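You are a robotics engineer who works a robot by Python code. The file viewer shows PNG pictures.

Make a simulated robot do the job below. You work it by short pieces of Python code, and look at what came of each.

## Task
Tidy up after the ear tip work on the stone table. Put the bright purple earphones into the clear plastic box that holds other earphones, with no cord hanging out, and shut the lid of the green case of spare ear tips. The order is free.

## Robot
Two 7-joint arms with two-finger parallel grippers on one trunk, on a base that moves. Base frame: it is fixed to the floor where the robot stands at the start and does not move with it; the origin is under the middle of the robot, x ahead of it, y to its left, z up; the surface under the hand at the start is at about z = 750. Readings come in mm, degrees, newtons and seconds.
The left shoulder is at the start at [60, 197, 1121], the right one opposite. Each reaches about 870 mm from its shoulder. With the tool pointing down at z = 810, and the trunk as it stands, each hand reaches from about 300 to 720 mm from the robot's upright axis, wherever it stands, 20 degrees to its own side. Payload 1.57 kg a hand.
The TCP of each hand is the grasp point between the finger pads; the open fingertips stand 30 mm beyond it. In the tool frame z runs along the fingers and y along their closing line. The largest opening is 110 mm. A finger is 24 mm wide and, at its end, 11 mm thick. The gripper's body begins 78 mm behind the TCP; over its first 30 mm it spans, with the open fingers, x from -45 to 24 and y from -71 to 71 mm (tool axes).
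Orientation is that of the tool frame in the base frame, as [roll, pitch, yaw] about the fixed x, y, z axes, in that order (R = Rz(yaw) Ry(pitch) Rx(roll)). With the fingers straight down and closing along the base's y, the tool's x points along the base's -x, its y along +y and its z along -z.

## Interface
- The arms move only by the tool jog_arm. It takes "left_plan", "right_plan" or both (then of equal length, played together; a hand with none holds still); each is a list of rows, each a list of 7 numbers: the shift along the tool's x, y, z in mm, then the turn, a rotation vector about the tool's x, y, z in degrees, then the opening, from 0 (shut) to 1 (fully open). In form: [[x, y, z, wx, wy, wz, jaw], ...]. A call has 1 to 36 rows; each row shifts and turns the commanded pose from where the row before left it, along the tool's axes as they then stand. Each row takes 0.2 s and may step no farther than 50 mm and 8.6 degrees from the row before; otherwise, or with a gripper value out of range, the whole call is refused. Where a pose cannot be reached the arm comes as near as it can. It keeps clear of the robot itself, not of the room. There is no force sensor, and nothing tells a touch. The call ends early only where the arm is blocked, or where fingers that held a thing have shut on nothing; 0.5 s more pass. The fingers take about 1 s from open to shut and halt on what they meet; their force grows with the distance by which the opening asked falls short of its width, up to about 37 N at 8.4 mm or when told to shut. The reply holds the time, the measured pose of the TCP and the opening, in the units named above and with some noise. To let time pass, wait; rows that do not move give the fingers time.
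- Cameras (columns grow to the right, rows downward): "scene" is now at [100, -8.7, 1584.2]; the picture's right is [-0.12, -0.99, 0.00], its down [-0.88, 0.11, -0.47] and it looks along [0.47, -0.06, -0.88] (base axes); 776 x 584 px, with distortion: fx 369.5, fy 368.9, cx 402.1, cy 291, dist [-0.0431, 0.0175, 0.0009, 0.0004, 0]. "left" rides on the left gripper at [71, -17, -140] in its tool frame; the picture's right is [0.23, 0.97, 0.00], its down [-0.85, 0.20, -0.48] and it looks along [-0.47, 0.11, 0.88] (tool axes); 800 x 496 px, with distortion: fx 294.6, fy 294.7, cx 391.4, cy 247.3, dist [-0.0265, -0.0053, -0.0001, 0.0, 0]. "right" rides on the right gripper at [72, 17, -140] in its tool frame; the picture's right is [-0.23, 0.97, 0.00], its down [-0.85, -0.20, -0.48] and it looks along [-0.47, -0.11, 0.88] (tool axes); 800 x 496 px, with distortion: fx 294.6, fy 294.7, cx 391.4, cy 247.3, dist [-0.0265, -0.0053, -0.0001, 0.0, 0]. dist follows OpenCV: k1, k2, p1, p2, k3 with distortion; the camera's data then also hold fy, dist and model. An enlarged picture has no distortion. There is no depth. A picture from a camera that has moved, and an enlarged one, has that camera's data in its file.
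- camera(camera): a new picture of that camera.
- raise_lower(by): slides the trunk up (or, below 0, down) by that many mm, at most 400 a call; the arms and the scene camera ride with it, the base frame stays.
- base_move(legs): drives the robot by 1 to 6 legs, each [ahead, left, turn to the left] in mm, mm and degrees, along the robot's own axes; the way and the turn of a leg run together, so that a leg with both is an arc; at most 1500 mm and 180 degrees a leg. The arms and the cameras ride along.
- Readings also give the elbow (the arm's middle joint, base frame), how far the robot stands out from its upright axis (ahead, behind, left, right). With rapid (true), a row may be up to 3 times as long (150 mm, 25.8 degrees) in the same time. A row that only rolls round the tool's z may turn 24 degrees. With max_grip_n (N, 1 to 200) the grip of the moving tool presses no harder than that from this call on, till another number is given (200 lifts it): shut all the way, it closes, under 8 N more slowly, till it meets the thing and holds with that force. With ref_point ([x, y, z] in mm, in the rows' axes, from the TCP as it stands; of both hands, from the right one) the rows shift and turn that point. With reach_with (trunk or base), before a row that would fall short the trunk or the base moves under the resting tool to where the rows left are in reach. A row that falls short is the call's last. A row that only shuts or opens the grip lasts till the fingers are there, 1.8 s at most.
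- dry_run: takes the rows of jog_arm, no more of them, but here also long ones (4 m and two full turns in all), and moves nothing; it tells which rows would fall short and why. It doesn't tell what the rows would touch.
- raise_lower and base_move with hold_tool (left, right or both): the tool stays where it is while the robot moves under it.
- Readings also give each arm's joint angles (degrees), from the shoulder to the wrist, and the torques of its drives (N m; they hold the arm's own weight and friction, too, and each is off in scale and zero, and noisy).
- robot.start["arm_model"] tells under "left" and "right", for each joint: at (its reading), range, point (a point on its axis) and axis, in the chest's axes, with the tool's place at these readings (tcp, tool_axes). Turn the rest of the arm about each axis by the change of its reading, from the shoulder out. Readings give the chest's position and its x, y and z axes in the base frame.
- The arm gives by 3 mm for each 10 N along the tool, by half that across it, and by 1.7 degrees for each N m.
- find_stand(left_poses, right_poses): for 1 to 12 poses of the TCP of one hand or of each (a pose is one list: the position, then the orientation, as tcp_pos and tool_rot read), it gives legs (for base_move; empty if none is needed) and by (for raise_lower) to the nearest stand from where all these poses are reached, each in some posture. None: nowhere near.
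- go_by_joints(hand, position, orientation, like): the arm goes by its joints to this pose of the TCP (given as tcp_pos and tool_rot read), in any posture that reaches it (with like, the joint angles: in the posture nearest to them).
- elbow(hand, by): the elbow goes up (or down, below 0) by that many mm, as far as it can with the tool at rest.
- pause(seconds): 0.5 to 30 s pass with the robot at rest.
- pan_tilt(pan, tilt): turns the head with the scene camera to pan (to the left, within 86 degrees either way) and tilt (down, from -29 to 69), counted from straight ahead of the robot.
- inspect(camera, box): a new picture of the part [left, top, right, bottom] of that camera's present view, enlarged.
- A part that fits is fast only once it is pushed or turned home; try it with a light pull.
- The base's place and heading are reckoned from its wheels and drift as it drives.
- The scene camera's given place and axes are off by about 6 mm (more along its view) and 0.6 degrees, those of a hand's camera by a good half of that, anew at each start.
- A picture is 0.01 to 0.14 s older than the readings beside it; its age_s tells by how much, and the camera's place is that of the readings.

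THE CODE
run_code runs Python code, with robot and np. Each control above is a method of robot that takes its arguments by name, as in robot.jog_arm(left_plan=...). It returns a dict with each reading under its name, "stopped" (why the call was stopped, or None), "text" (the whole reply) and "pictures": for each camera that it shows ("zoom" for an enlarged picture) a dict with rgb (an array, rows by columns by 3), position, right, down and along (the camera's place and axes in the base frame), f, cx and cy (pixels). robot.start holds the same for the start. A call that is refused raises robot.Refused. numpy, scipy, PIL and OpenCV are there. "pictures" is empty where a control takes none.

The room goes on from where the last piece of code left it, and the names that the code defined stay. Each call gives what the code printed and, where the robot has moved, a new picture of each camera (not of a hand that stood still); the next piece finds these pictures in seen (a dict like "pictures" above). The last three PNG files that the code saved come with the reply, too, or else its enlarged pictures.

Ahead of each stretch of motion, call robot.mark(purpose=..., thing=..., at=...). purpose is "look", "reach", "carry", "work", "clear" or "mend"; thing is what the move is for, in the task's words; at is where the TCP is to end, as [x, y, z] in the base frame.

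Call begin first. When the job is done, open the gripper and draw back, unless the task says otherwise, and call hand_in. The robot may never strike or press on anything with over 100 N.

Request:
begin()

```text
The code runs in /workdir/runs/start0.
time_s: 0.0
left_tcp_pos: [518.4, 121.6, 1133.3]
left_tool_rot: [-179.9, -0.1, -180.0]
left_finger_gap: 110.1
left_joint angles: [-7.3, 22.4, 2.8, 77.4, -1.1, 80.2, 10.1]
left_joint torques: [-0.3, -13.14, 0.3, -6.12, 0.02, 0.09, 0.09]
left_elbow: [207.3, 176.0, 1394.8]
right_tcp_pos: [409.6, -185.5, 1052.8]
right_tool_rot: [-180.0, -0.1, -180.0]
right_finger_gap: 110.2
right_joint angles: [-5.5, 5.4, -3.7, 115.6, 0.4, 58.9, 1.6]
right_joint torques: [0.02, -7.83, 0.07, -4.85, -0.09, 0.11, 0.01]
right_elbow: [123.5, -195.8, 1424.7]
trunk travel left (down, up): [-616.0, 374.0]
robot x, y, heading: [-0.0, -0.6, -0.0]
stands out: [564.0, 289.0, 272.0, 271.0]
chest position: [1.5, -0.2, 1120.1]
chest axes: [[1.0, 0.0, -0.002], [0.0, 1.0, 0.0002], [0.002, -0.0002, 1.0]]
head pan, tilt: [-7.2, 61.8]
at 0 s; pictures: scene, right, left
```

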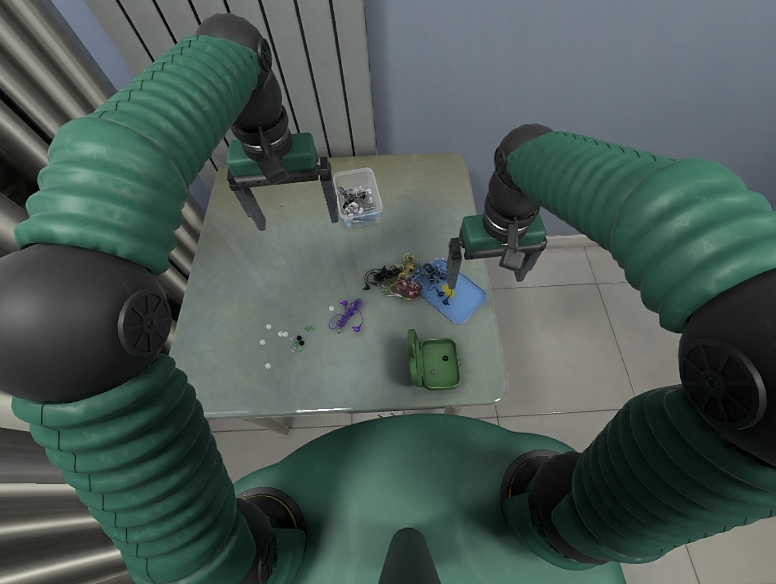

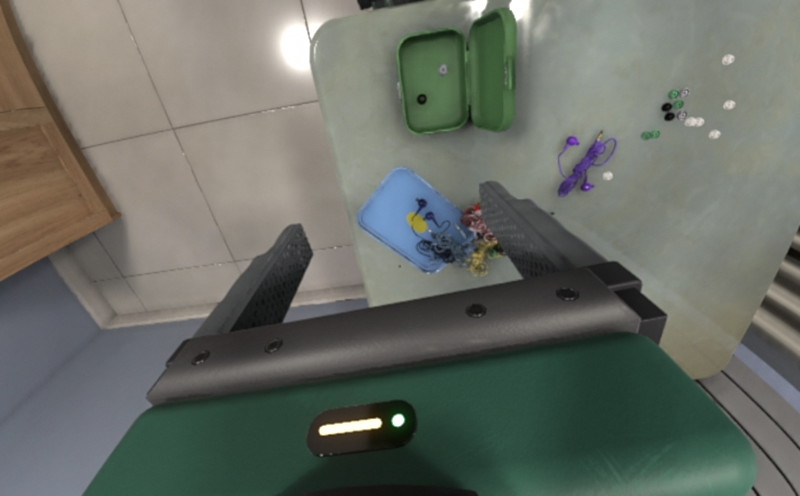

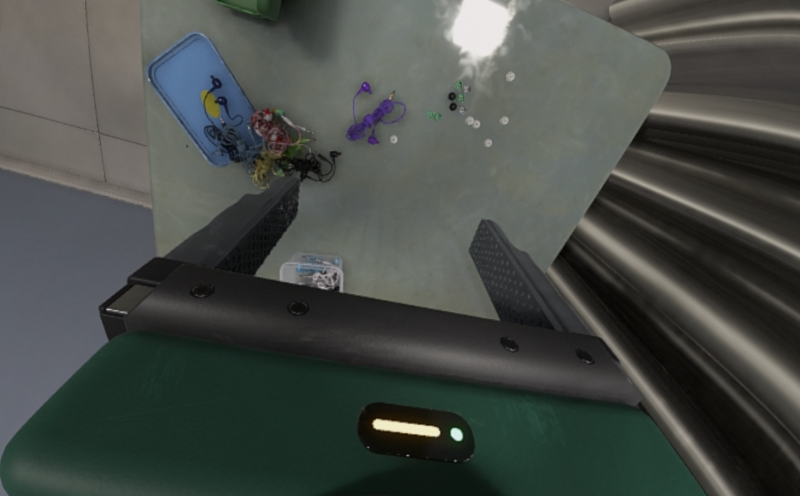

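```python
print({k:(v if k not in('pictures',) else None) for k,v in robot.start.items() if k!='text'})
from PIL import Image
import cv2
def show(d,name):
    Image.fromarray(d['rgb']).save(name)
Z={}
for n,(cam,box) in {'s_ear':('scene',[310,280,390,345]),'s_case':('scene',[385,315,485,400]),'s_box':('scene',[315,155,405,240])}.items():
    r=robot.inspect(camera=cam,box=box)
    Z[n]=r['pictures']['zoom']; show(Z[n],n+'.png')
    print({k:v for k,v in Z[n].items() if k!='rgb'}, Z[n]['rgb'].shape)
```

```text
{'stopped': None, 'time_s': 0.0, 'left_tcp_pos': [518.4, 121.6, 1133.3], 'left_tool_rot': [-179.9, -0.1, -180.0], 'left_finger_gap': 110.1, 'left_joint angles': [-7.3, 22.4, 2.8, 77.4, -1.1, 80.2, 10.1], 'left_joint torques': [-0.3, -13.14, 0.3, -6.12, 0.02, 0.09, 0.09], 'left_elbow': [207.3, 176.0, 1394.8], 'right_tcp_pos': [409.6, -185.5, 1052.8], 'right_tool_rot': [-180.0, -0.1, -180.0], 'right_finger_gap': 110.2, 'right_joint angles': [-5.5, 5.4, -3.7, 115.6, 0.4, 58.9, 1.6], 'right_joint torques': [0.02, -7.83, 0.07, -4.85, -0.09, 0.11, 0.01], 'right_elbow': [123.5, -195.8, 1424.7], 'trunk travel left (down, up)': [-616.0, 374.0], 'robot x, y, heading': [-0.0, -0.6, -0.0], 'stands out': [564.0, 289.0, 272.0, 271.0], 'chest position': [1.5, -0.2, 1120.1], 'chest axes': [[1.0, 0.0, -0.002], [0.0, 1.0, 0.0002], [0.002, -0.0002, 1.0]], 'head pan, tilt': [-7.2, 61.8], 'pictures': None, 'arm_model': {'left': {'at': [-7.35, 22.41, 2.79, 77.36, -1.09, 80.2, 10.11], 'range': [[-129.0, 129.0], [-18.0, 155.0], [-147.0, 147.0], [2.0, 147.0], [-164.0, 164.0], [-115.0, 115.0], [-172.0, 172.0]], 'point': [[58.0, 197.4, -99.0], [57.8, 197.4, 1.0], [92.8, 192.9, 87.3], [206.9, 176.4, 275.0], [309.0, 158.9, 293.4], [513.2, 122.5, 258.2], [513.4, 122.5, 188.2]], 'axis': [[-0.002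, 0.0002, 1.0], [0.1279, 0.9918, 0.0001], [-0.3762, 0.0486, -0.9253], [0.1724, 0.9849, -0.0184], [-0.9706, 0.173, 0.1672], [0.1755, 0.9845, 0.0003], [-0.003, 0.0002, 1.0]], 'slides': [False, False, False, False, False, False, False], 'tcp': [513.9, 122.5, 15.2], 'tool_axes': [[-1.0, 0.0, -0.003], [0.0, 1.0, -0.0002], [0.003, -0.0002, -1.0]]}, 'right': {'at': [-5.46, 5.43, -3.68, 115.58, 0.4, 58.94, 1.59], 'range': [[-129.0, 129.0], [-18.0, 155.0], [-147.0, 147.0], [2.0, 147.0], [-164.0, 164.0], [-115.0, 115.0], [-172.0, 172.0]], 'point': [[58.0, -197.0, -98.9], [57.8, -197.0, 1.1], [66.3, -196.1, 93.9], [121.7, -193.0, 307.1], [224.9, -189.9, 286.8], [405.3, -185.0, 178.8], [405.5, -185.0, 108.8]], 'axis': [[0.002, -0.0002, -1.0], [-0.0951, 0.9955, -0.0004], [0.0922, 0.0092, 0.9957], [-0.0312, 0.9995, -0.0064], [0.8578, 0.0235, -0.5134], [-0.0277, 0.9996, -0.0004], [0.003, -0.0003, -1.0]], 'slides': [False, False, False, False, False, False, False], 'tcp': [406.1, -185.1, -64.2], 'tool_axes': [[-1.0, 0.0, -0.003], [0.0, 1.0, -0.0003], [0.003, -0.0003, -1.0]]}}}
{'position': array([ 100. ,   -8.7, 1584.2]), 'right': array([-0.1247, -0.9922,  0.    ]), 'down': array([-0.8756,  0.11  , -0.4703]), 'along': array([ 0.4666, -0.0587, -0.8825]), 'f': 3300.3, 'cx': 855.0, 'cy': 99.1, 'age_s': 0.035} (584, 776, 3)
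{'position': array([ 100. ,   -8.7, 1584.2]), 'right': array([-0.1247, -0.9922,  0.    ]), 'down': array([-0.8756,  0.11  , -0.4703]), 'along': array([ 0.4666, -0.0587, -0.8825]), 'f': 2517.5, 'cx': 162.6, 'cy': -163.7, 'age_s': 0.035} (584, 776, 3)
{'position': array([ 100. ,   -8.7, 1584.2]), 'right': array([-0.1247, -0.9922,  0.    ]), 'down': array([-0.8756,  0.11  , -0.4703]), 'along': array([ 0.4666, -0.0587, -0.8825]), 'f': 2497.5, 'cx': 675.1, 'cy': 929.1, 'age_s': 0.035} (584, 776, 3)
at 0 s; pictures: s_ear.png, s_case.png, s_box.png
```

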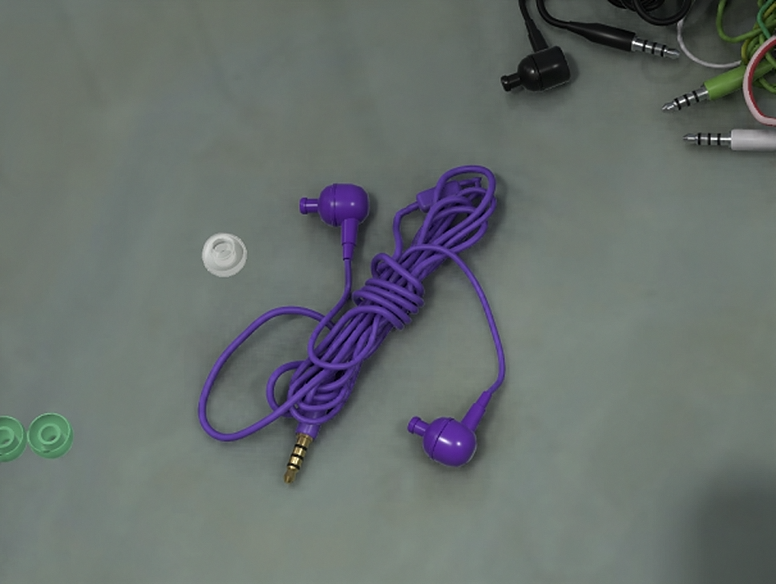

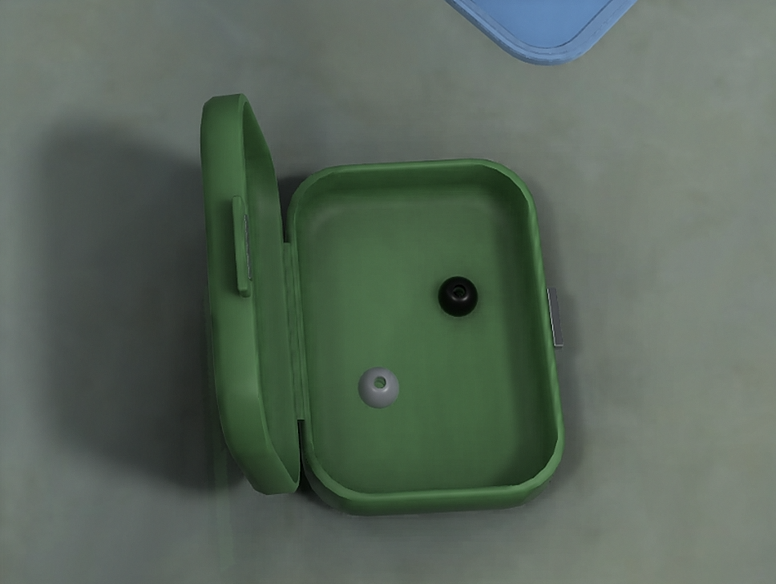

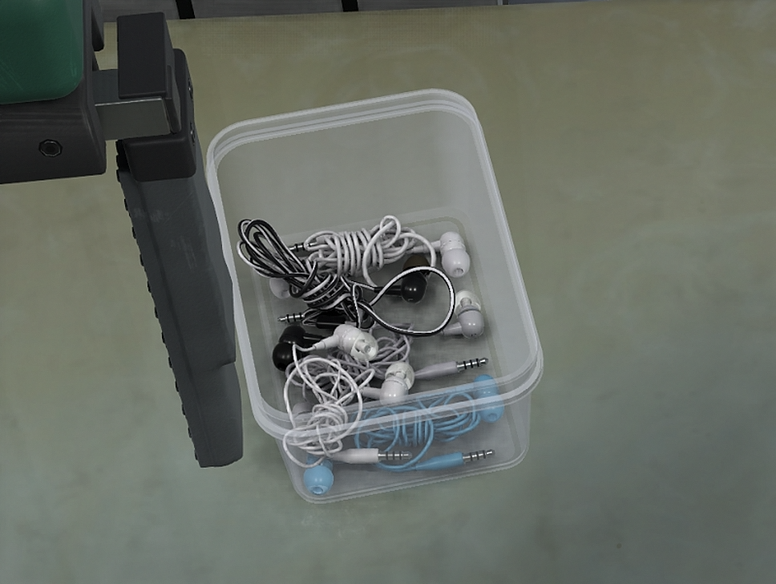

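```python
for n,(cam,box) in {'r_ear':('right',[530,115,650,205]),'r_case':('right',[370,0,560,145]),'l_ear':('left',[320,70,440,160])}.items():
    r=robot.inspect(camera=cam,box=box)
    Z[n]=r['pictures']['zoom']; show(Z[n],n+'.png')
    print({k:v for k,v in Z[n].items() if k!='rgb'}, Z[n]['rgb'].shape)
```

```text
{'position': array([ 338.6, -168.7, 1193.3]), 'right': array([ 0.2276,  0.9737, -0.0022]), 'down': array([ 0.8554, -0.1989,  0.4783]), 'along': array([ 0.4653, -0.1108, -0.8782]), 'f': 1560.7, 'cx': -678.3, 'cy': 724.5, 'age_s': 0.038} (499, 800, 3)
{'position': array([ 338.6, -168.7, 1193.3]), 'right': array([ 0.2276,  0.9737, -0.0022]), 'down': array([ 0.8554, -0.1989,  0.4783]), 'along': array([ 0.4653, -0.1108, -0.8782]), 'f': 956.5, 'cx': 151.7, 'cy': 832.5, 'age_s': 0.038} (499, 800, 3)
{'position': array([ 446.4,  105.9, 1272.3]), 'right': array([-0.2277,  0.9737,  0.0013]), 'down': array([0.8556, 0.1994, 0.4778]), 'along': array([ 0.4649,  0.1099, -0.8785]), 'f': 1599.5, 'cx': 462.7, 'cy': 974.1, 'age_s': 0.052} (499, 800, 3)
at 0 s; pictures: r_ear.png, r_case.png, l_ear.png
```

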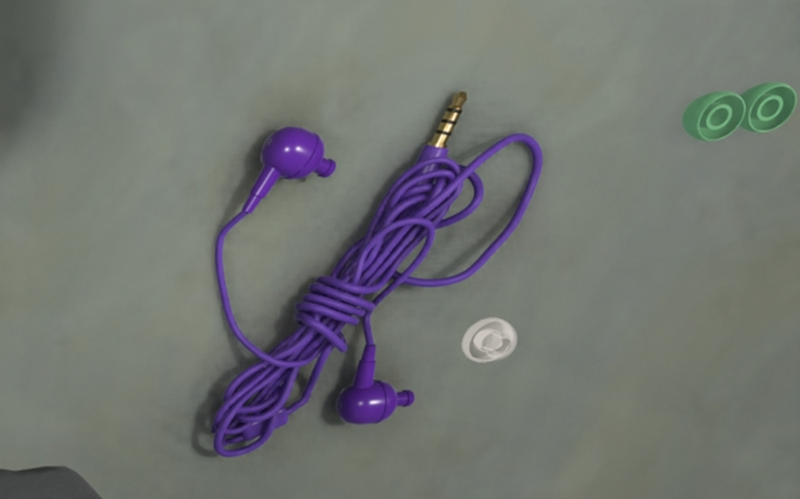

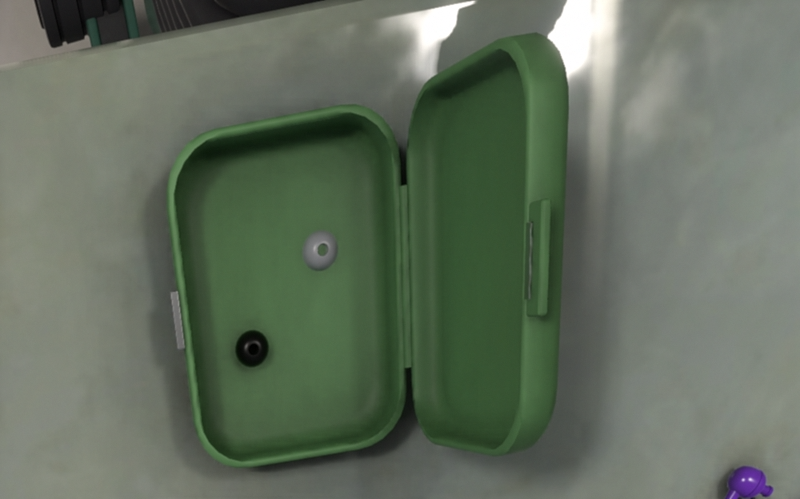

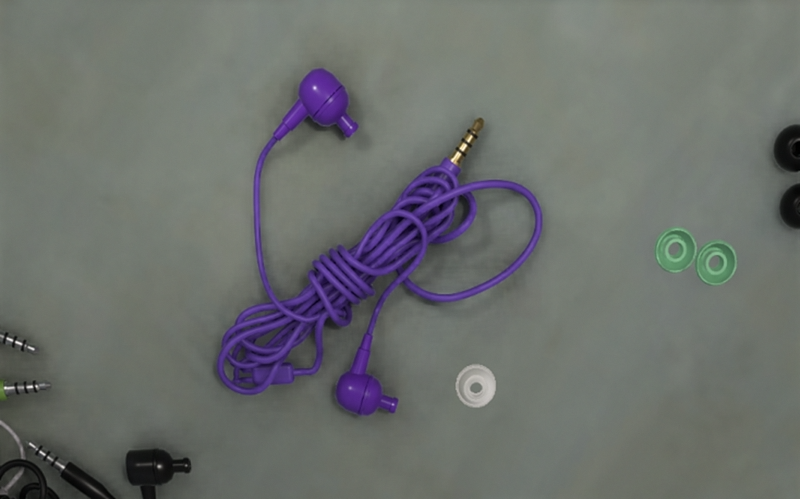

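```python
def ray(p,uv):
    x=(uv[0]-p['cx'])/p['f']; y=(uv[1]-p['cy'])/p.get('fy',p['f'])
    if p.get('dist') is not None:
        K=np.array([[p['f'],0,p['cx']],[0,p.get('fy',p['f']),p['cy']],[0,0,1]])
        x,y=cv2.undistortPoints(np.array([[uv]],float),K,np.array(p['dist'],float))[0,0]
    d=np.array(p['right'])*x+np.array(p['down'])*y+np.array(p['along'])
    return np.array(p['position'],float),d/np.linalg.norm(d)
def tri(*obs):
    A=np.zeros((3,3));b=np.zeros(3);rs=[ray(p,uv) for p,uv in obs]
    for o,d in rs:
        M=np.eye(3)-np.outer(d,d);A+=M;b+=M@o
    X=np.linalg.solve(A,b)
    return X,[round(float(np.linalg.norm(np.cross(X-o,d))),1) for o,d in rs]
def onz(p,uv,z):
    o,d=ray(p,uv); return o+d*(z-o[2])/d[2]
def proj(p,X):
    v=np.array(X,float)-p['position']; z=v@p['along']
    x,y=v@p['right']/z,v@p['down']/z
    if p.get('dist') is not None:
        k=p['dist'];r2=x*x+y*y;s=1+k[0]*r2+k[1]*r2*r2
        x,y=x*s+2*k[2]*x*y+k[3]*(r2+2*x*x),y*s+k[2]*(r2+2*y*y)+2*k[3]*x*y
    return np.array([p['cx']+p['f']*x,p['cy']+p.get('fy',p['f'])*y])
np.set_printoptions(precision=1,suppress=True)
pts={'jacktip':((288,483),(462,93),(481,119)),
'budA':((450,442),(292,152),(323,96)),
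'budB':((344,204),(366,403),(358,393)),
'wrap':((391,294),(335,305),(342,275)),
'cleartip':((224,254),(489,340),(475,386)),
'green':((49,436),(716,115),(675,250)),
'end':((485,172),(222,450),(228,385))}
for k,(s,r,l) in pts.items():
    print(k,tri((Z['s_ear'],s),(Z['r_ear'],r),(Z['l_ear'],l)),tri((Z['r_ear'],r),(Z['l_ear'],l)))
    print('   z750',onz(Z['s_ear'],s,755),onz(Z['r_ear'],r,755),onz(Z['l_ear'],l,755))
pts={'black':((458,294),(252,349)),'grey':((380,382),(323,249)),'catch1':((553,289),(181,348)),'catch2':((559,346),(175,292)),
'tab1':((236,198),(544,315)),'tab2':((243,293),(546,201)),'hinge1':((287,243),(408,367)),'hinge2':((301,419),(404,185))}
for k,(s,r) in pts.items():
    print(k,tri((Z['s_case'],s),(Z['r_case'],r)))
print({k:{a:b for a,b in v.items() if a!='rgb'} for k,v in robot.start['pictures'].items()})
for n,(cam,box) in {'l_box':('left',[260,230,370,310]),'l_case':('left',[190,0,320,80]),'s_all':('scene',[240,150,520,420])}.items():
    r=robot.inspect(camera=cam,box=box)
    Z[n]=r['pictures']['zoom']; show(Z[n],n+'.png')
```

```text
jacktip (array([449.6, 108.5, 750.7]), [8.3, 6.9, 4.2]) (array([452. , 111.1, 754.6]), [3.6, 3.6])
   z750 [441.7 101.5 755. ] [455.2 109.4 755. ] [448.6 112.5 755. ]
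budA (array([454.1,  63.8, 754.3]), [8.0, 6.6, 3.8]) (array([456.3,  66.5, 758.5]), [3.3, 3.3])
   z750 [448.   57.6 755. ] [460.3  67.1 755. ] [453.2  67.5 755. ]
budB (array([529.9,  88.6, 754.6]), [8.3, 6.3, 4.4]) (array([532.1,  91.6, 757.3]), [3.3, 3.3])
   z750 [523.2  82.2 755. ] [536.4  91.9 755. ] [529.5  93.  755. ]
wrap (array([498.6,  77.2, 756.2]), [7.9, 6.0, 4.7]) (array([500.6,  80.5, 758.4]), [3.4, 3.4])
   z750 [493.9  70.8 755. ] [505.2  81.2 755. ] [497.8  81.8 755. ]
cleartip (array([520.2, 123.1, 751.2]), [8.3, 6.3, 4.6]) (array([522.6, 126.2, 753.5]), [3.4, 3.4])
   z750 [511.9 116.1 755. ] [525.2 124.1 755. ] [519.3 127.5 755. ]
green (array([469.5, 171.5, 755.1]), [8.3, 6.4, 4.7]) (array([472. , 174.5, 757.4]), [3.6, 3.6])
   z750 [463.3 164.9 755. ] [476. 175. 755.] [468.8 176.3 755. ]
end (array([536.3,  49.3, 752.7]), [8.9, 6.3, 4.2]) (array([538.5,  52.6, 756. ]), [2.6, 2.6])
   z750 [528.3  42.3 755. ] [541.5  52.3 755. ] [536.3  53.7 755. ]
black (array([ 356.3, -137.4,  752.4]), [6.6, 6.6])
grey (array([ 328. , -105. ,  758.9]), [6.8, 6.8])
catch1 (array([ 349.1, -166.4,  767.3]), [6.7, 6.7])
catch2 (array([ 329.9, -164.6,  765.8]), [6.7, 6.7])
tab1 (array([360.4, -59.5, 867.8]), [6.8, 6.8])
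tab2 (array([331.7, -57.1, 864.6]), [6.9, 6.9])
hinge1 (array([374.3, -80.6, 777.5]), [6.8, 6.8])
hinge2 (array([315. , -75.8, 774.7]), [6.8, 6.8])
{'scene': {'position': array([ 100. ,   -8.7, 1584.2]), 'right': array([-0.1, -1. ,  0. ]), 'down': array([-0.9,  0.1, -0.5]), 'along': array([ 0.5, -0.1, -0.9]), 'f': 369.5, 'cx': 402.1, 'cy': 291.0, 'fy': 368.9, 'dist': array([-0.,  0.,  0.,  0.,  0.]), 'model': 'radial', 'age_s': 0.035}, 'right': {'position': array([ 338.6, -168.7, 1193.3]), 'right': array([ 0.2,  1. , -0. ]), 'down': array([ 0.9, -0.2,  0.5]), 'along': array([ 0.5, -0.1, -0.9]), 'f': 294.6, 'cx': 391.4, 'cy': 247.3, 'fy': 294.7, 'dist': array([-0., -0., -0.,  0.,  0.]), 'model': 'radial', 'age_s': 0.038}, 'left': {'position': array([ 446.4,  105.9, 1272.3]), 'right': array([-0.2,  1. ,  0. ]), 'down': array([0.9, 0.2, 0.5]), 'along': array([ 0.5,  0.1, -0.9]), 'f': 294.6, 'cx': 391.4, 'cy': 247.3, 'fy': 294.7, 'dist': array([-0., -0., -0.,  0.,  0.]), 'model': 'radial', 'age_s': 0.052}}
at 0 s; pictures: l_box.png, l_case.png, s_all.png
```

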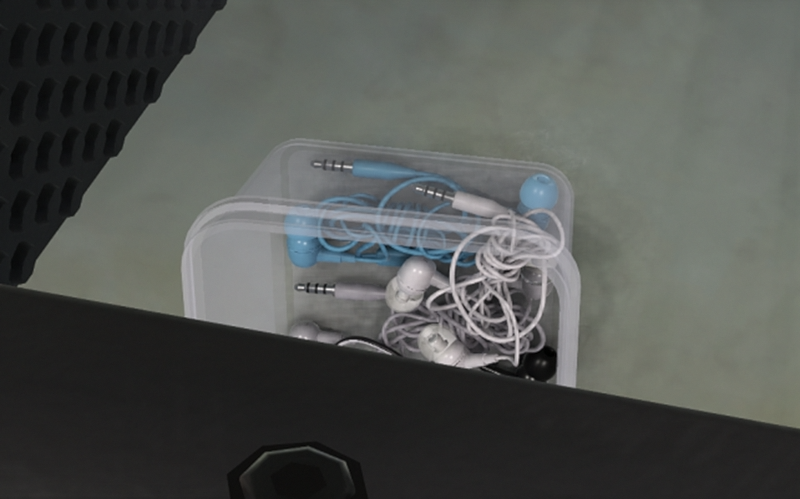

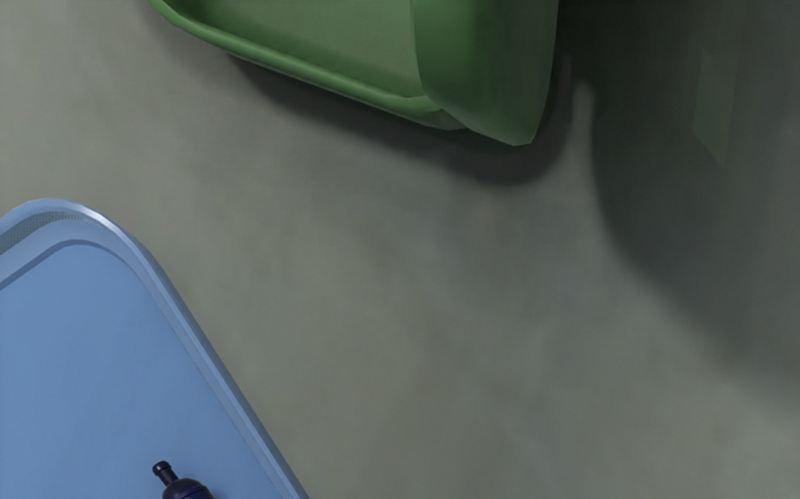

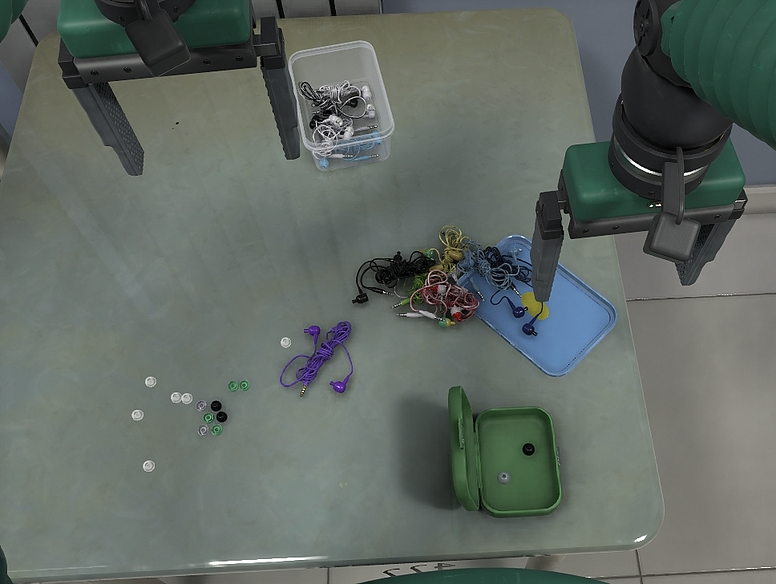

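```python
for k,(s,l) in {'bluejack':((494,453),(311,163)),'whitejack':((487,362),(296,287)),'bluebud':((319,479),(539,191)),'wj2':((409,455),(416,188)),'wbud':((360,345),(438,341))}.items():
    print(k,tri((Z['s_box'],s),(Z['l_box'],l)))
for z in (750,):
    print('bottom',[onz(Z['s_box'],u,z) for u in [(300,507),(532,461),(466,205)]],[onz(Z['l_box'],u,z) for u in [(577,166),(280,135)]])
for z in (800,810,820,830,840,850):
    print(z,'rim',[onz(Z['s_box'],u,z) for u in [(200,132),(470,82),(548,378),(250,432)]],[onz(Z['l_box'],u,z) for u in [(585,235),(180,192)]])
print('case rim')
for z in (770,775,780):
    print(z,[onz(Z['r_case'],u,z) for u in [(165,135),(398,97),(410,440),(205,472)]])
    print(z,[onz(Z['s_case'],u,z) for u in [(570,492),(306,505),(283,165),(528,157)]])
for n,(cam,box) in {'s_box2':('scene',[330,165,390,232]),'s_case2':('scene',[400,325,466,394]),'s_pile':('scene',[355,245,495,330])}.items():
    r=robot.inspect(camera=cam,box=box)
    Z[n]=r['pictures']['zoom']; show(Z[n],n+'.png')
```

```text
bluejack (array([820.3, -17.6, 695.9]), [0.4, 0.4])
whitejack (array([880.7, -19.6, 688.7]), [1.4, 1.4])
bluebud (array([821. ,  63.1, 686.7]), [1.6, 1.6])
wj2 (array([822.1,  20.7, 697.3]), [0.3, 0.3])
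wbud (array([883.2,  37.6, 704. ]), [0.2, 0.2])
bottom [array([757.9,  65.8, 750. ]), array([769.9, -32.3, 750. ]), array([917.2, -17.1, 750. ])] [array([766.8,  79.6, 750. ]), array([777.2, -17. , 750. ])]
800 rim [array([924.2,  93. , 800. ]), array([939.3, -24.5, 800. ]), array([770.8, -41.4, 800. ]), array([758.2,  79.1, 800. ])] [array([759.8,  88.2, 800. ]), array([772.3, -33.1, 800. ])]
810 rim [array([913.7,  91.7, 810. ]), array([928.6, -24.3, 810. ]), array([762.3, -41. , 810. ]), array([749.8,  77.9, 810. ])] [array([753.2,  88.6, 810. ]), array([765.4, -30.2, 810. ])]
820 rim [array([903.2,  90.4, 820. ]), array([917.9, -24.1, 820. ]), array([753.7, -40.6, 820. ]), array([741.4,  76.8, 820. ])] [array([746.5,  89. , 820. ]), array([758.5, -27.2, 820. ])]
830 rim [array([892.7,  89.1, 830. ]), array([907.2, -23.9, 830. ]), array([745.2, -40.2, 830. ]), array([733. ,  75.7, 830. ])] [array([739.9,  89.3, 830. ]), array([751.6, -24.3, 830. ])]
840 rim [array([882.2,  87.8, 840. ]), array([896.5, -23.7, 840. ]), array([736.6, -39.7, 840. ]), array([724.6,  74.6, 840. ])] [array([733.3,  89.7, 840. ]), array([744.7, -21.3, 840. ])]
850 rim [array([871.7,  86.5, 850. ]), array([885.8, -23.5, 850. ]), array([728.1, -39.3, 850. ]), array([716.2,  73.5, 850. ])] [array([726.6,  90.1, 850. ]), array([737.8, -18.4, 850. ])]
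case rim
770 [array([ 285. , -152.2,  770. ]), array([293.1, -69.2, 770. ]), array([407.8, -76.7, 770. ]), array([ 400.8, -161.3,  770. ])]
770 [array([ 276.9, -163.1,  770. ]), array([283.4, -78.2, 770. ]), array([398.7, -87.9, 770. ]), array([ 391.1, -171.7,  770. ])]
775 [array([ 285.7, -152.4,  775. ]), array([293.7, -70.4, 775. ]), array([407. , -77.7, 775. ]), array([ 400.1, -161.4,  775. ])]
775 [array([ 275.8, -162.2,  775. ]), array([282.3, -77.8, 775. ]), array([396.9, -87.4, 775. ]), array([ 389.3, -170.7,  775. ])]
780 [array([ 286.3, -152.6,  780. ]), array([294.2, -71.6, 780. ]), array([406.2, -78.8, 780. ]), array([ 399.3, -161.5,  780. ])]
780 [array([ 274.7, -161.2,  780. ]), array([281.1, -77.4, 780. ]), array([395.1, -86.9, 780. ]), array([ 387.5, -169.7,  780. ])]
at 0 s; pictures: s_box2.png, s_case2.png, s_pile.png
```

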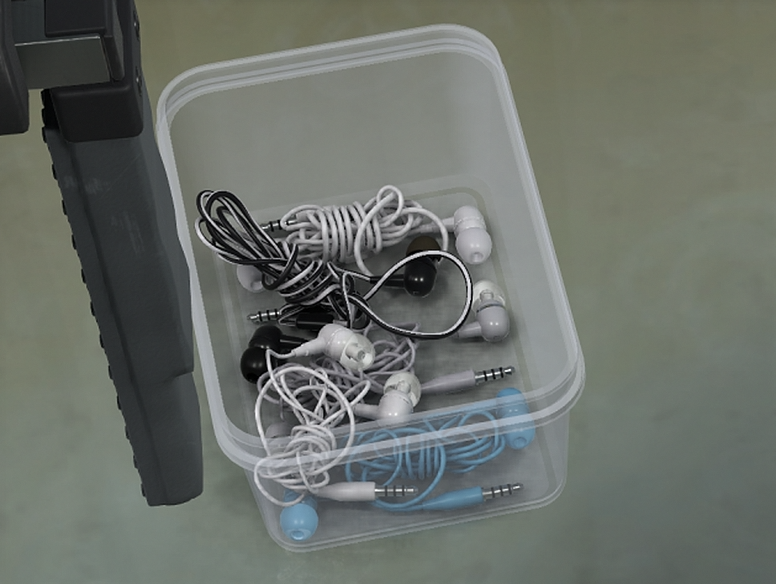

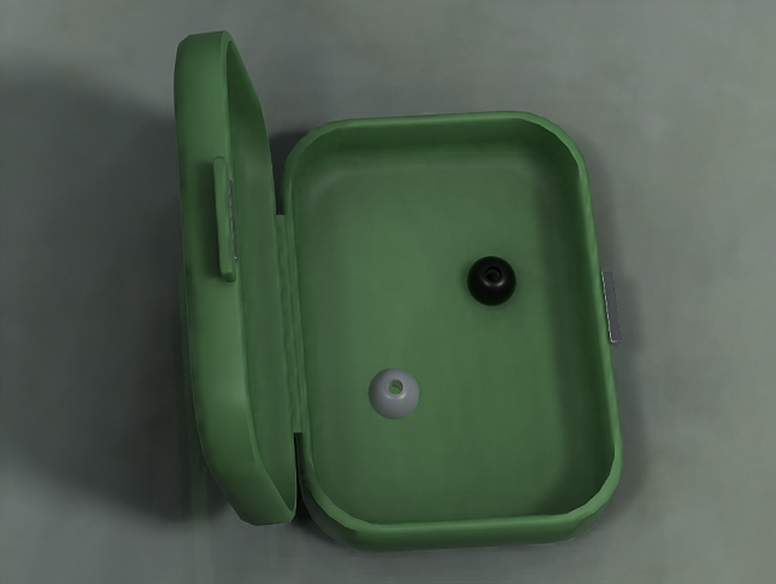

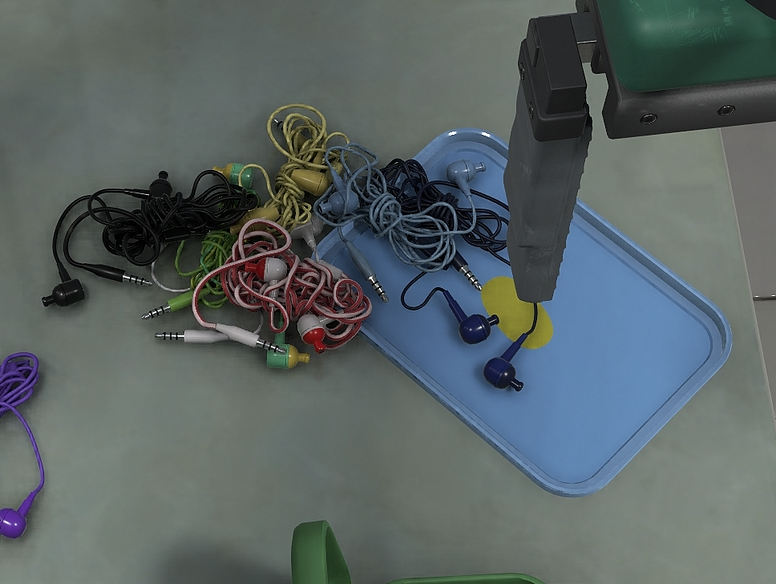

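```python
from scipy.spatial.transform import Rotation as Rot, Slerp
R0=np.diag([-1.,1,-1])
def ori(psi,tau=0,rho=0):
    return Rot.from_euler('z',psi,degrees=True).as_matrix()@Rot.from_euler('y',-tau,degrees=True).as_matrix()@Rot.from_euler('x',rho,degrees=True).as_matrix()@R0
def rpy2R(r): return Rot.from_euler('xyz',r,degrees=True).as_matrix()
def R2rpy(R): return Rot.from_matrix(R).as_euler('xyz',degrees=True)
cmd={h:[np.array(robot.start[h+'_tcp_pos']),rpy2R(robot.start[h+'_tool_rot']),1.0] for h in('left','right')}
def rows_from(h,poses):
    p,R,_=cmd[h]; rows=[]
    for q,S,j in poses:
        rows.append([*map(float,R.T@(np.array(q)-p)),*map(float,Rot.from_matrix(R.T@S).as_rotvec(degrees=True)),float(j)])
        p,R=np.array(q,float),S
    return rows
for tau,P in [(35,(803,35,820)),(40,(803,35,820)),(45,(803,35,820)),(45,(815,35,820)),(50,(815,35,820))]:
    poses=[((470,100,880),ori(-33,20),.4),((495,84,785),ori(-33,20),.4),((520,80,920),ori(-33,20),0),((P[0],P[1],915),ori(-5,tau),0),(P,ori(-5,tau),0)]
    r=robot.dry_run(left_plan=rows_from('left',poses)); print(tau,P,r['text'])
print('edge',onz(Z['s_all'],(400,557),750),onz(Z['s_all'],(100,575),750),onz(Z['s_all'],(620,546),750))
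for n,(cam,box) in {'l_f1':('left',[230,150,350,240]),'l_f2':('left',[440,195,560,285]),'s_lf':('scene',[215,150,350,240])}.items():
    r=robot.inspect(camera=cam,box=box)
    Z[n]=r['pictures']['zoom']; show(Z[n],n+'.png')
```

```text
35 (803, 35, 820) left hand would fall short: row 5 (row 5: the arm is stretched; short by 24.0 mm and 0.0 degrees; the last pose is in reach with the trunk moved by -50.0 mm; with reach_with the robot looks for a place from which the rows are in reach)
40 (803, 35, 820) every row is in reach
45 (803, 35, 820) every row is in reach
45 (815, 35, 820) every row is in reach
50 (815, 35, 820) every row is in reach
edge [255.2   9.2 750. ] [275.6 313.3 750. ] [ 237.8 -217.4  750. ]
at 0 s; pictures: scene, l_f1.png, l_f2.png, s_lf.png
```

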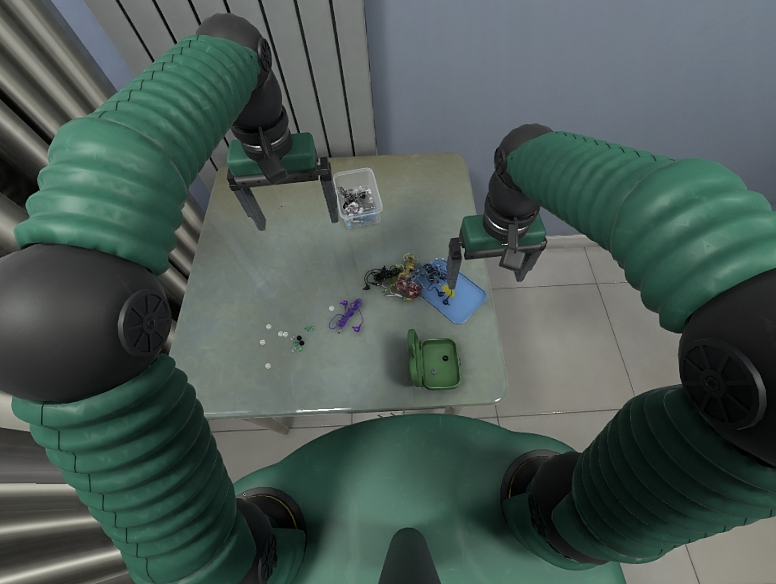

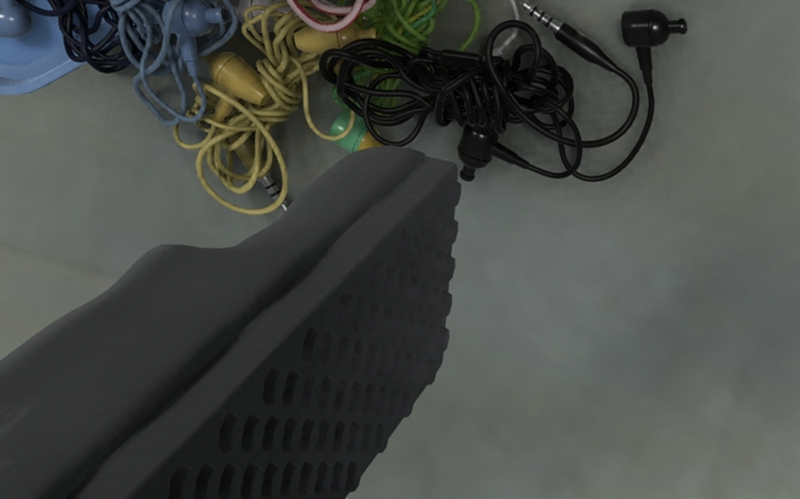

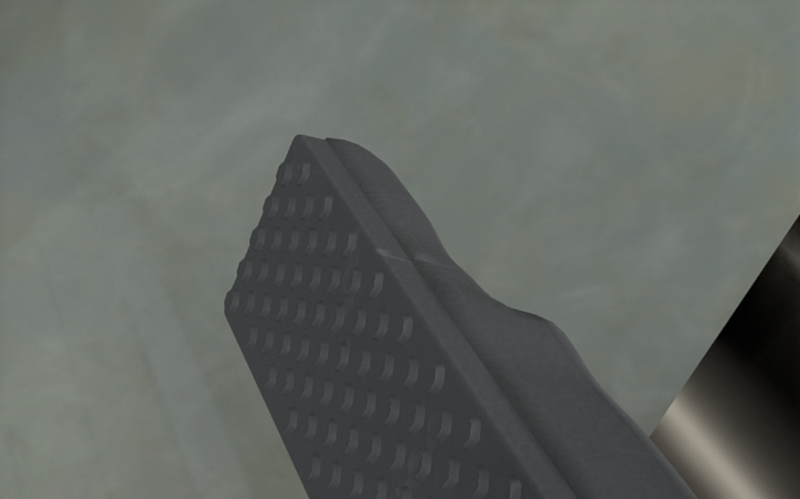

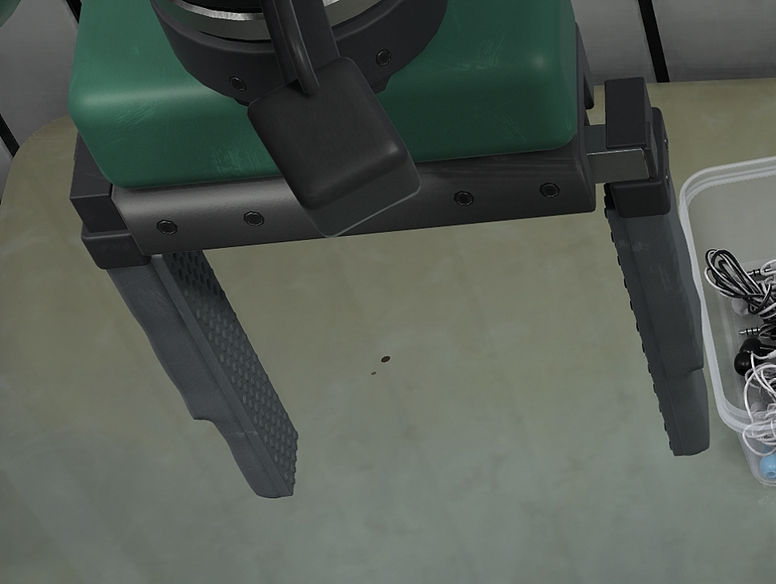

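```python
def intool(p,uv,h_pos,h_R,axis,val):
    o,d=ray(p,uv); o=h_R.T@(o-h_pos); d=h_R.T@d
    return o+d*(val-o[axis])/d[axis]
p0,Rl0=cmd['left'][0].copy(),cmd['left'][1].copy()
print([intool(Z[n],uv,p0,Rl0,2,30) for n,uv in [('l_f2',(297,134)),('l_f2',(224,310)),('l_f1',(458,164)),('l_f1',(443,362))]])
def path(h,way,speed=40,rot=6.5,jaw=None,nmin=2):
    """smooth path through waypoints [(pos,R),...], eased in and out"""
    from scipy.interpolate import PchipInterpolator
    p,R,j0=cmd[h]; j1=j0 if jaw is None else jaw
    P=np.array([p]+[w[0] for w in way],float); Rs=Rot.from_matrix(np.array([R]+[w[1] for w in way]))
    seg=[max(np.linalg.norm(P[i+1]-P[i])/speed,np.degrees((Rs[i].inv()*Rs[i+1]).magnitude())/rot,1e-3) for i in range(len(way))]
    s=np.r_[0,np.cumsum(seg)]; n=max(nmin,int(np.ceil(s[-1]*1.25)))
    t=np.arange(1,n+1)/n; e=0.5*t+0.5*(3*t*t-2*t**3); ss=np.clip(e*s[-1],0,s[-1])
    pp=PchipInterpolator(s,P)(ss); rr=Slerp(s,Rs)(ss).as_matrix()
    return [(pp[i],rr[i],j0+(j1-j0)*min(1,t[i]*1.3)) for i in range(n)]
LOG=[]
def go(h,poses,**kw):
    r=robot.jog_arm(**{h+'_plan':rows_from(h,poses)},**kw)
    cmd[h]=[np.array(poses[-1][0],float),poses[-1][1],poses[-1][2]]
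    LOG.append(r)
    print('stopped',r['stopped'],'| cmd',cmd[h][0],R2rpy(cmd[h][1]));print(r['text'])
    return r
Rg=ori(-33,18); G=np.array([498,82,756.])
Tg=G-30*Rg[:,2]; pre=Tg-70*Rg[:,2]
poses=path('left',[(pre,Rg)],jaw=0.42)
print(len(poses),robot.dry_run(left_plan=rows_from('left',poses))['text'])
robot.mark(purpose='reach',thing='bright purple earphones',at=[float(v) for v in Tg])
r=go('left',poses)
```

```text
[array([14.8, 55.9, 30. ]), array([-8.6, 55.8, 30. ]), array([ 14.5, -56.6,  30. ]), array([ -8.6, -56.4,  30. ])]
9 every row is in reach
stopped None | cmd [472.1  98.8 851.1] [180.  18. 147.]
time_s: 3.1
left_tcp_pos: [471.0, 101.3, 850.6]
left_tool_rot: [179.6, 17.9, 147.1]
left_finger_gap: 46.1
left_joint angles: [2.5, 35.0, 13.2, 124.1, -1.7, 5.1, -23.8]
left_joint torques: [-0.22, -12.95, 1.15, -2.71, 0.06, -0.2, 0.07]
left_elbow: [263.7, 197.9, 1356.1]
right_tcp_pos: [409.8, -185.5, 1052.4]
right_tool_rot: [-180.0, -0.1, -180.0]
right_finger_gap: 110.2
right_joint angles: [-5.4, 5.5, -3.7, 115.5, 0.4, 58.9, 1.5]
right_joint torques: [0.01, -7.73, 0.04, -4.94, -0.07, 0.11, 0.01]
right_elbow: [123.5, -195.8, 1424.7]
left joints allow a turn about the tool's z of: [220.0, -260.0]
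trunk travel left (down, up): [-616.0, 374.0]
robot x, y, heading: [-0.0, -0.6, -0.0]
stands out: [507.0, 289.0, 267.0, 270.0]
chest position: [1.5, -0.1, 1120.1]
chest axes: [[1.0, 0.0, -0.002], [0.0, 1.0, 0.0001], [0.002, -0.0001, 1.0]]
head pan, tilt: [-7.2, 61.8]
at 3 s; pictures: scene, left
```

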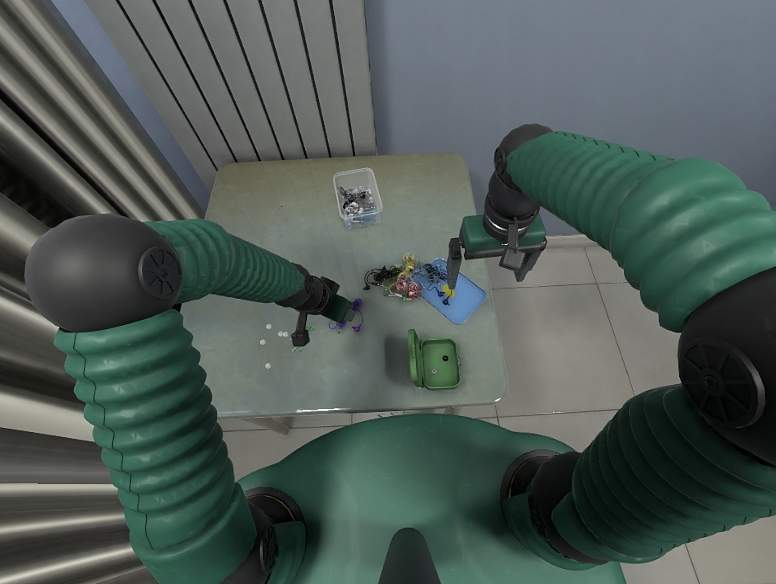

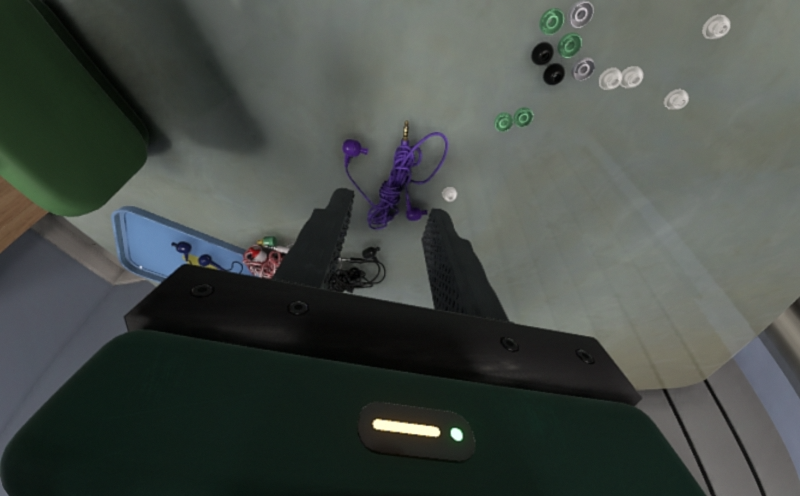

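```python
S1=dict(seen)
for n,(cam,box) in {'l_ear2':('left',[300,110,500,240]),'l_tips2':('left',[480,0,740,150]),'s_box3':('scene',[325,160,395,235])}.items():
    r=robot.inspect(camera=cam,box=box)
    Z[n]=r['pictures']['zoom']; show(Z[n],n+'.png')
print(r['text'])
print(Z['l_ear2']['position'],S1['left']['position'])
```

```text
7.66 times; it has an f, cx and cy of its own
[369.4 147.5 961.5] [369.4 147.5 961.5]
at 3 s; pictures: l_ear2.png, l_tips2.png, s_box3.png
```

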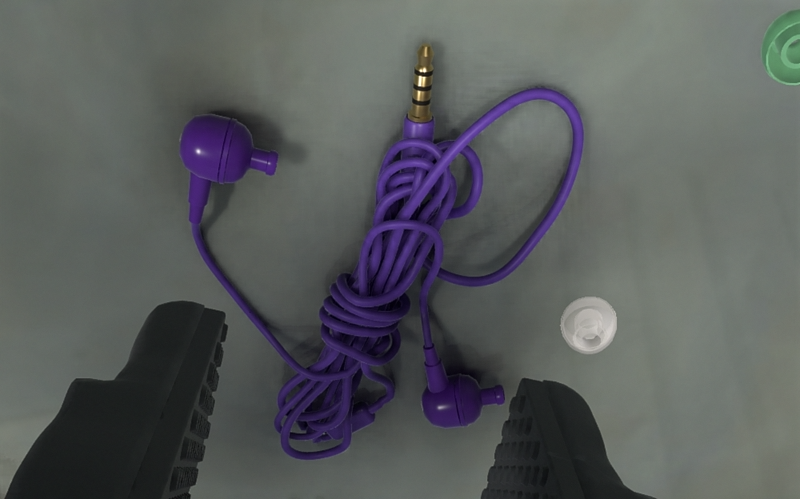

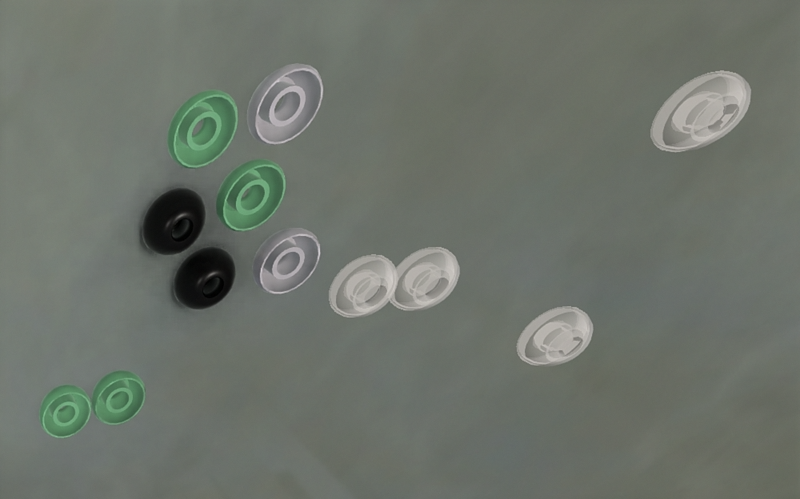

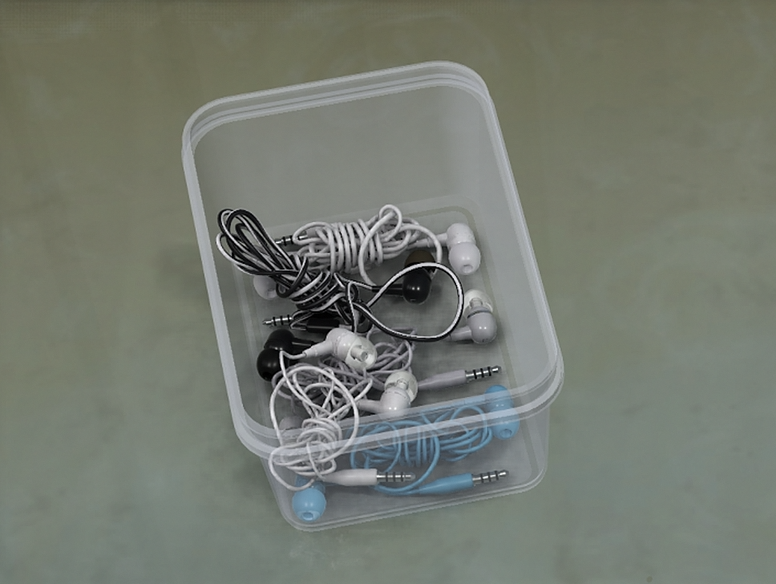

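```python
from scipy.optimize import least_squares
Z['L0']=robot.start['pictures']['left'];Z['R0']=robot.start['pictures']['right'];Z['S0']=robot.start['pictures']['scene']
def camof(n): return {'l':'left','r':'right','s':'scene'}[n[0].lower()]
OBS={
'jacktip':[('s_ear',(288,483)),('r_ear',(462,93)),('l_ear',(481,119)),('l_ear2',(426,44))],
'jackbase':[('s_ear',(305,436)),('r_ear',(437,146)),('l_ear',(454,163)),('l_ear2',(419,120))],
'budA':[('s_ear',(450,442)),('r_ear',(292,152)),('l_ear',(323,96)),('l_ear2',(216,148))],
'budB':[('s_ear',(344,204)),('r_ear',(366,403)),('l_ear',(358,393)),('l_ear2',(452,400))],
'stemB':[('s_ear',(348,258)),('r_ear',(370,346)),('l_ear',(368,336)),('l_ear2',(429,348))],
'stemA':[('s_ear',(488,392)),('r_ear',(246,211)),('l_ear',(276,137)),('l_ear2',(195,222))],
'wrap':[('s_ear',(391,294)),('r_ear',(335,305)),('l_ear',(342,277)),('l_ear2',(365,315))],
'cleartip':[('s_ear',(224,254)),('r_ear',(489,340)),('l_ear',(475,386)),('l_ear2',(589,325))],
'green1':[('s_ear',(49,434)),('r_ear',(720,116)),('l_ear',(675,250)),('l_tips2',(66,412))],
'green2':[('r_ear',(770,107)),('l_ear',(716,263)),('l_tips2',(120,398))],
'black':[('s_case',(458,291)),('r_case',(253,350))],
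'grey':[('s_case',(380,382)),('r_case',(323,249))],
'catch1':[('s_case',(553,289)),('r_case',(181,348))],
'catch2':[('s_case',(559,346)),('r_case',(175,292))],
'tab1':[('s_case',(236,198)),('r_case',(544,315))],
'tab2':[('s_case',(243,293)),('r_case',(546,201))],
'hinge1':[('s_case',(287,243)),('r_case',(408,367))],
'hinge2':[('s_case',(301,419)),('r_case',(404,185))],
'w1':[('s_all',(150.5,381.5)),('L0',(488,143)),('l_tips2',(555,336)),('R0',(715,134))],
'w2':[('s_all',(137.5,415)),('L0',(504.5,120.5)),('l_tips2',(701,111)),('R0',(729,104))],
'bluejack':[('s_box',(494,453)),('l_box',(311,163))],
'bluebud':[('s_box',(319,479)),('l_box',(539,191))],
'wbud':[('s_box',(360,345)),('l_box',(438,341))],
}
def corr(n,e):
    p=dict(Z[n]); B=np.array([p['right'],p['down'],p['along']]).T
    p['position']=p['position']+B@e[:3]; B2=B@Rot.from_rotvec(np.radians(e[3:])).as_matrix()
    p['right'],p['down'],p['along']=B2.T; return p
p1=np.array(LOG[-1]['left_tcp_pos']);Rl1=rpy2R(LOG[-1]['left_tool_rot'])
FIX=[('l_f2',(297,134),p0+Rl0@[12,55.8,30]),('l_f2',(224,310),p0+Rl0@[-12,55.8,30]),('l_f1',(458,164),p0+Rl0@[12,-55.8,30]),('l_f1',(443,362),p0+Rl0@[-12,-55.8,30])]
def BA(wfix=1.0,extra=None):
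    keys=list(OBS); X0=np.array([tri(*[(Z[n],uv) for n,uv in OBS[k]])[0] for k in keys])
    cams=['scene','left','right']; sig={'scene':[4,4,7,.45,.45,.45],'left':[2.2,2.2,4,.25,.25,.25],'right':[2.2,2.2,4,.25,.25,.25]}
    def res(v):
        E={c:v[6*i:6*i+6] for i,c in enumerate(cams)}; X=dict(zip(keys,v[18:].reshape(-1,3))); out=[E[c]/sig[c] for c in cams]; C={}
        def one(n,uv,P,s):
            if n not in C: C[n]=corr(n,E[camof(n)])
            p=C[n]; d=np.linalg.norm(P-p['position']); return (proj(p,P)-uv)/p['f']*d/(s+d*0.0008)
        for k in keys:
            for n,uv in OBS[k]: out.append(one(n,uv,X[k],0.4))
        for n,uv,P in FIX: out.append(wfix*one(n,uv,P,0.7))
        out.append([(X['bluejack'][2]-X['jacktip'][2]-3)/3])
        if extra: out.append(extra(X))
        return np.concatenate(out)
    s=least_squares(res,np.r_[np.zeros(18),X0.ravel()])
    E={c:s.x[6*i:6*i+6] for i,c in enumerate(cams)}; X=dict(zip(keys,s.x[18:].reshape(-1,3)))
    sd=np.sqrt(np.diag(np.linalg.inv(s.jac.T@s.jac)))
    print('cost',s.cost,{c:list(np.round(e,2)) for c,e in E.items()}); 
    for i,k in enumerate(keys): print(k,X[k],sd[18+3*i:21+3*i])
    return E,X
E,X=BA()
for k in ['jacktip','jackbase','budA','budB','stemA','stemB','wrap','cleartip','green1']:
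    print(k,tri(*[(Z[n],uv) for n,uv in OBS[k] if n[0]=='l']))
```

```text
cost 8.685166605553524 {'scene': [np.float64(-2.86), np.float64(-4.14), np.float64(-1.02), np.float64(0.32), np.float64(-0.56), np.float64(0.01)], 'left': [np.float64(-0.2), np.float64(1.55), np.float64(2.36), np.float64(-0.28), np.float64(-0.07), np.float64(0.02)], 'right': [np.float64(0.33), np.float64(-0.77), np.float64(-1.4), np.float64(0.06), np.float64(0.16), np.float64(-0.0)]}
jacktip [453.8 113.1 753.6] [0.9 0.7 1.6]
jackbase [466.4 107.7 754.9] [0.9 0.7 1.5]
budA [458.2  68.4 757.7] [0.9 0.7 1.5]
budB [534.   93.6 756.9] [1.  0.7 1.4]
stemB [517.3  93.2 757.4] [1.  0.7 1.5]
stemA [471.3  57.2 758.1] [0.9 0.7 1.4]
wrap [503.3  82.5 758.3] [1.  0.7 1.4]
cleartip [524.5 128.1 753.7] [1.  0.7 1.5]
green1 [473.6 176.2 758.8] [1.  0.7 1.6]
green2 [474.4 189.  758.4] [1.  0.7 1.6]
black [ 359.5 -131.1  763.9] [1.3 1.3 5. ]
grey [331.3 -99.3 766.5] [1.1 1.3 4.3]
catch1 [ 351.5 -159.6  780.2] [1.3 1.4 5.3]
catch2 [ 332.6 -157.9  779.3] [1.2 1.4 5. ]
tab1 [364.5 -53.6 868.2] [1.1 1.3 3.3]
tab2 [335.4 -51.6 866.9] [1.  1.3 3.2]
hinge1 [378.2 -74.6 779.5] [1.2 1.3 4.1]
hinge2 [318.6 -70.4 780.6] [1.1 1.3 3.7]
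w1 [493.5 284.2 753.9] [1.1 1.1 1.7]
w2 [454.3 297.2 753.3] [1.  1.2 1.8]
bluejack [786.5  -4.7 756.4] [2.7 1.4 3.2]
bluebud [778.8  69.4 759.3] [5.9 1.3 8.5]
wbud [830.7  46.6 779.9] [7.3 1.5 9. ]
jacktip (array([449.2, 113.8, 754.7]), [1.4, 1.4])
jackbase (array([461.7, 108.6, 757. ]), [1.2, 1.2])
budA (array([454.1,  68.9, 757.3]), [1.4, 1.4])
budB (array([529.6,  94.2, 756.7]), [1.3, 1.3])
stemA (array([467.2,  57.8, 758.1]), [1.4, 1.4])
stemB (array([512.8,  94. , 757.8]), [1.3, 1.3])
wrap (array([498.6,  83.6, 759.8]), [1.7, 1.7])
cleartip (array([519.6, 128.8, 755. ]), [1.3, 1.3])
green1 (array([468.5, 176.4, 761.7]), [1.1, 1.1])
at 3 s; pictures: none, as the robot has not moved
```

```python
def C(n): return corr(n,E[camof(n)])
def ortho(p,c,z,half=80,s=5):
    n=int(2*half*s); u,v=np.meshgrid(np.arange(n),np.arange(n))
    W=np.stack([c[0]+half-v/s,c[1]+half-u/s,np.full(u.shape,z)],-1)-p['position']
    zz=W@p['along']; mx=p['cx']+p['f']*(W@p['right'])/zz; my=p['cy']+p['f']*(W@p['down'])/zz
    im=cv2.remap(p['rgb'],mx.astype('f4'),my.astype('f4'),cv2.INTER_LINEAR)
    return im,(lambda P:(int((c[1]+half-P[1])*s),int((c[0]+half-P[0])*s)))
Rg=ori(-35,18); G=np.array([500.5,84.3,756.]); gap=36
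ims=[]
for n in('l_ear','l_ear2'):
    im,px=ortho(C(n),(500,85),757,70,4)
    for sg in(1,-1):
        q=[G+Rg@[a,sg*b,0] for a,b in[(12,gap/2),(-12,gap/2),(-12,gap/2+11),(12,gap/2+11)]]
        cv2.polylines(im,[np.array([px(v) for v in q])],True,(255,255,0),1)
    cv2.line(im,px(G+Rg@[60,0,0]),px(G-Rg@[60,0,0]),(255,0,0),1); ims.append(im)
Image.fromarray(np.hstack(ims)).save('o.png')
```

```text
at 3 s; pictures: o.png
```

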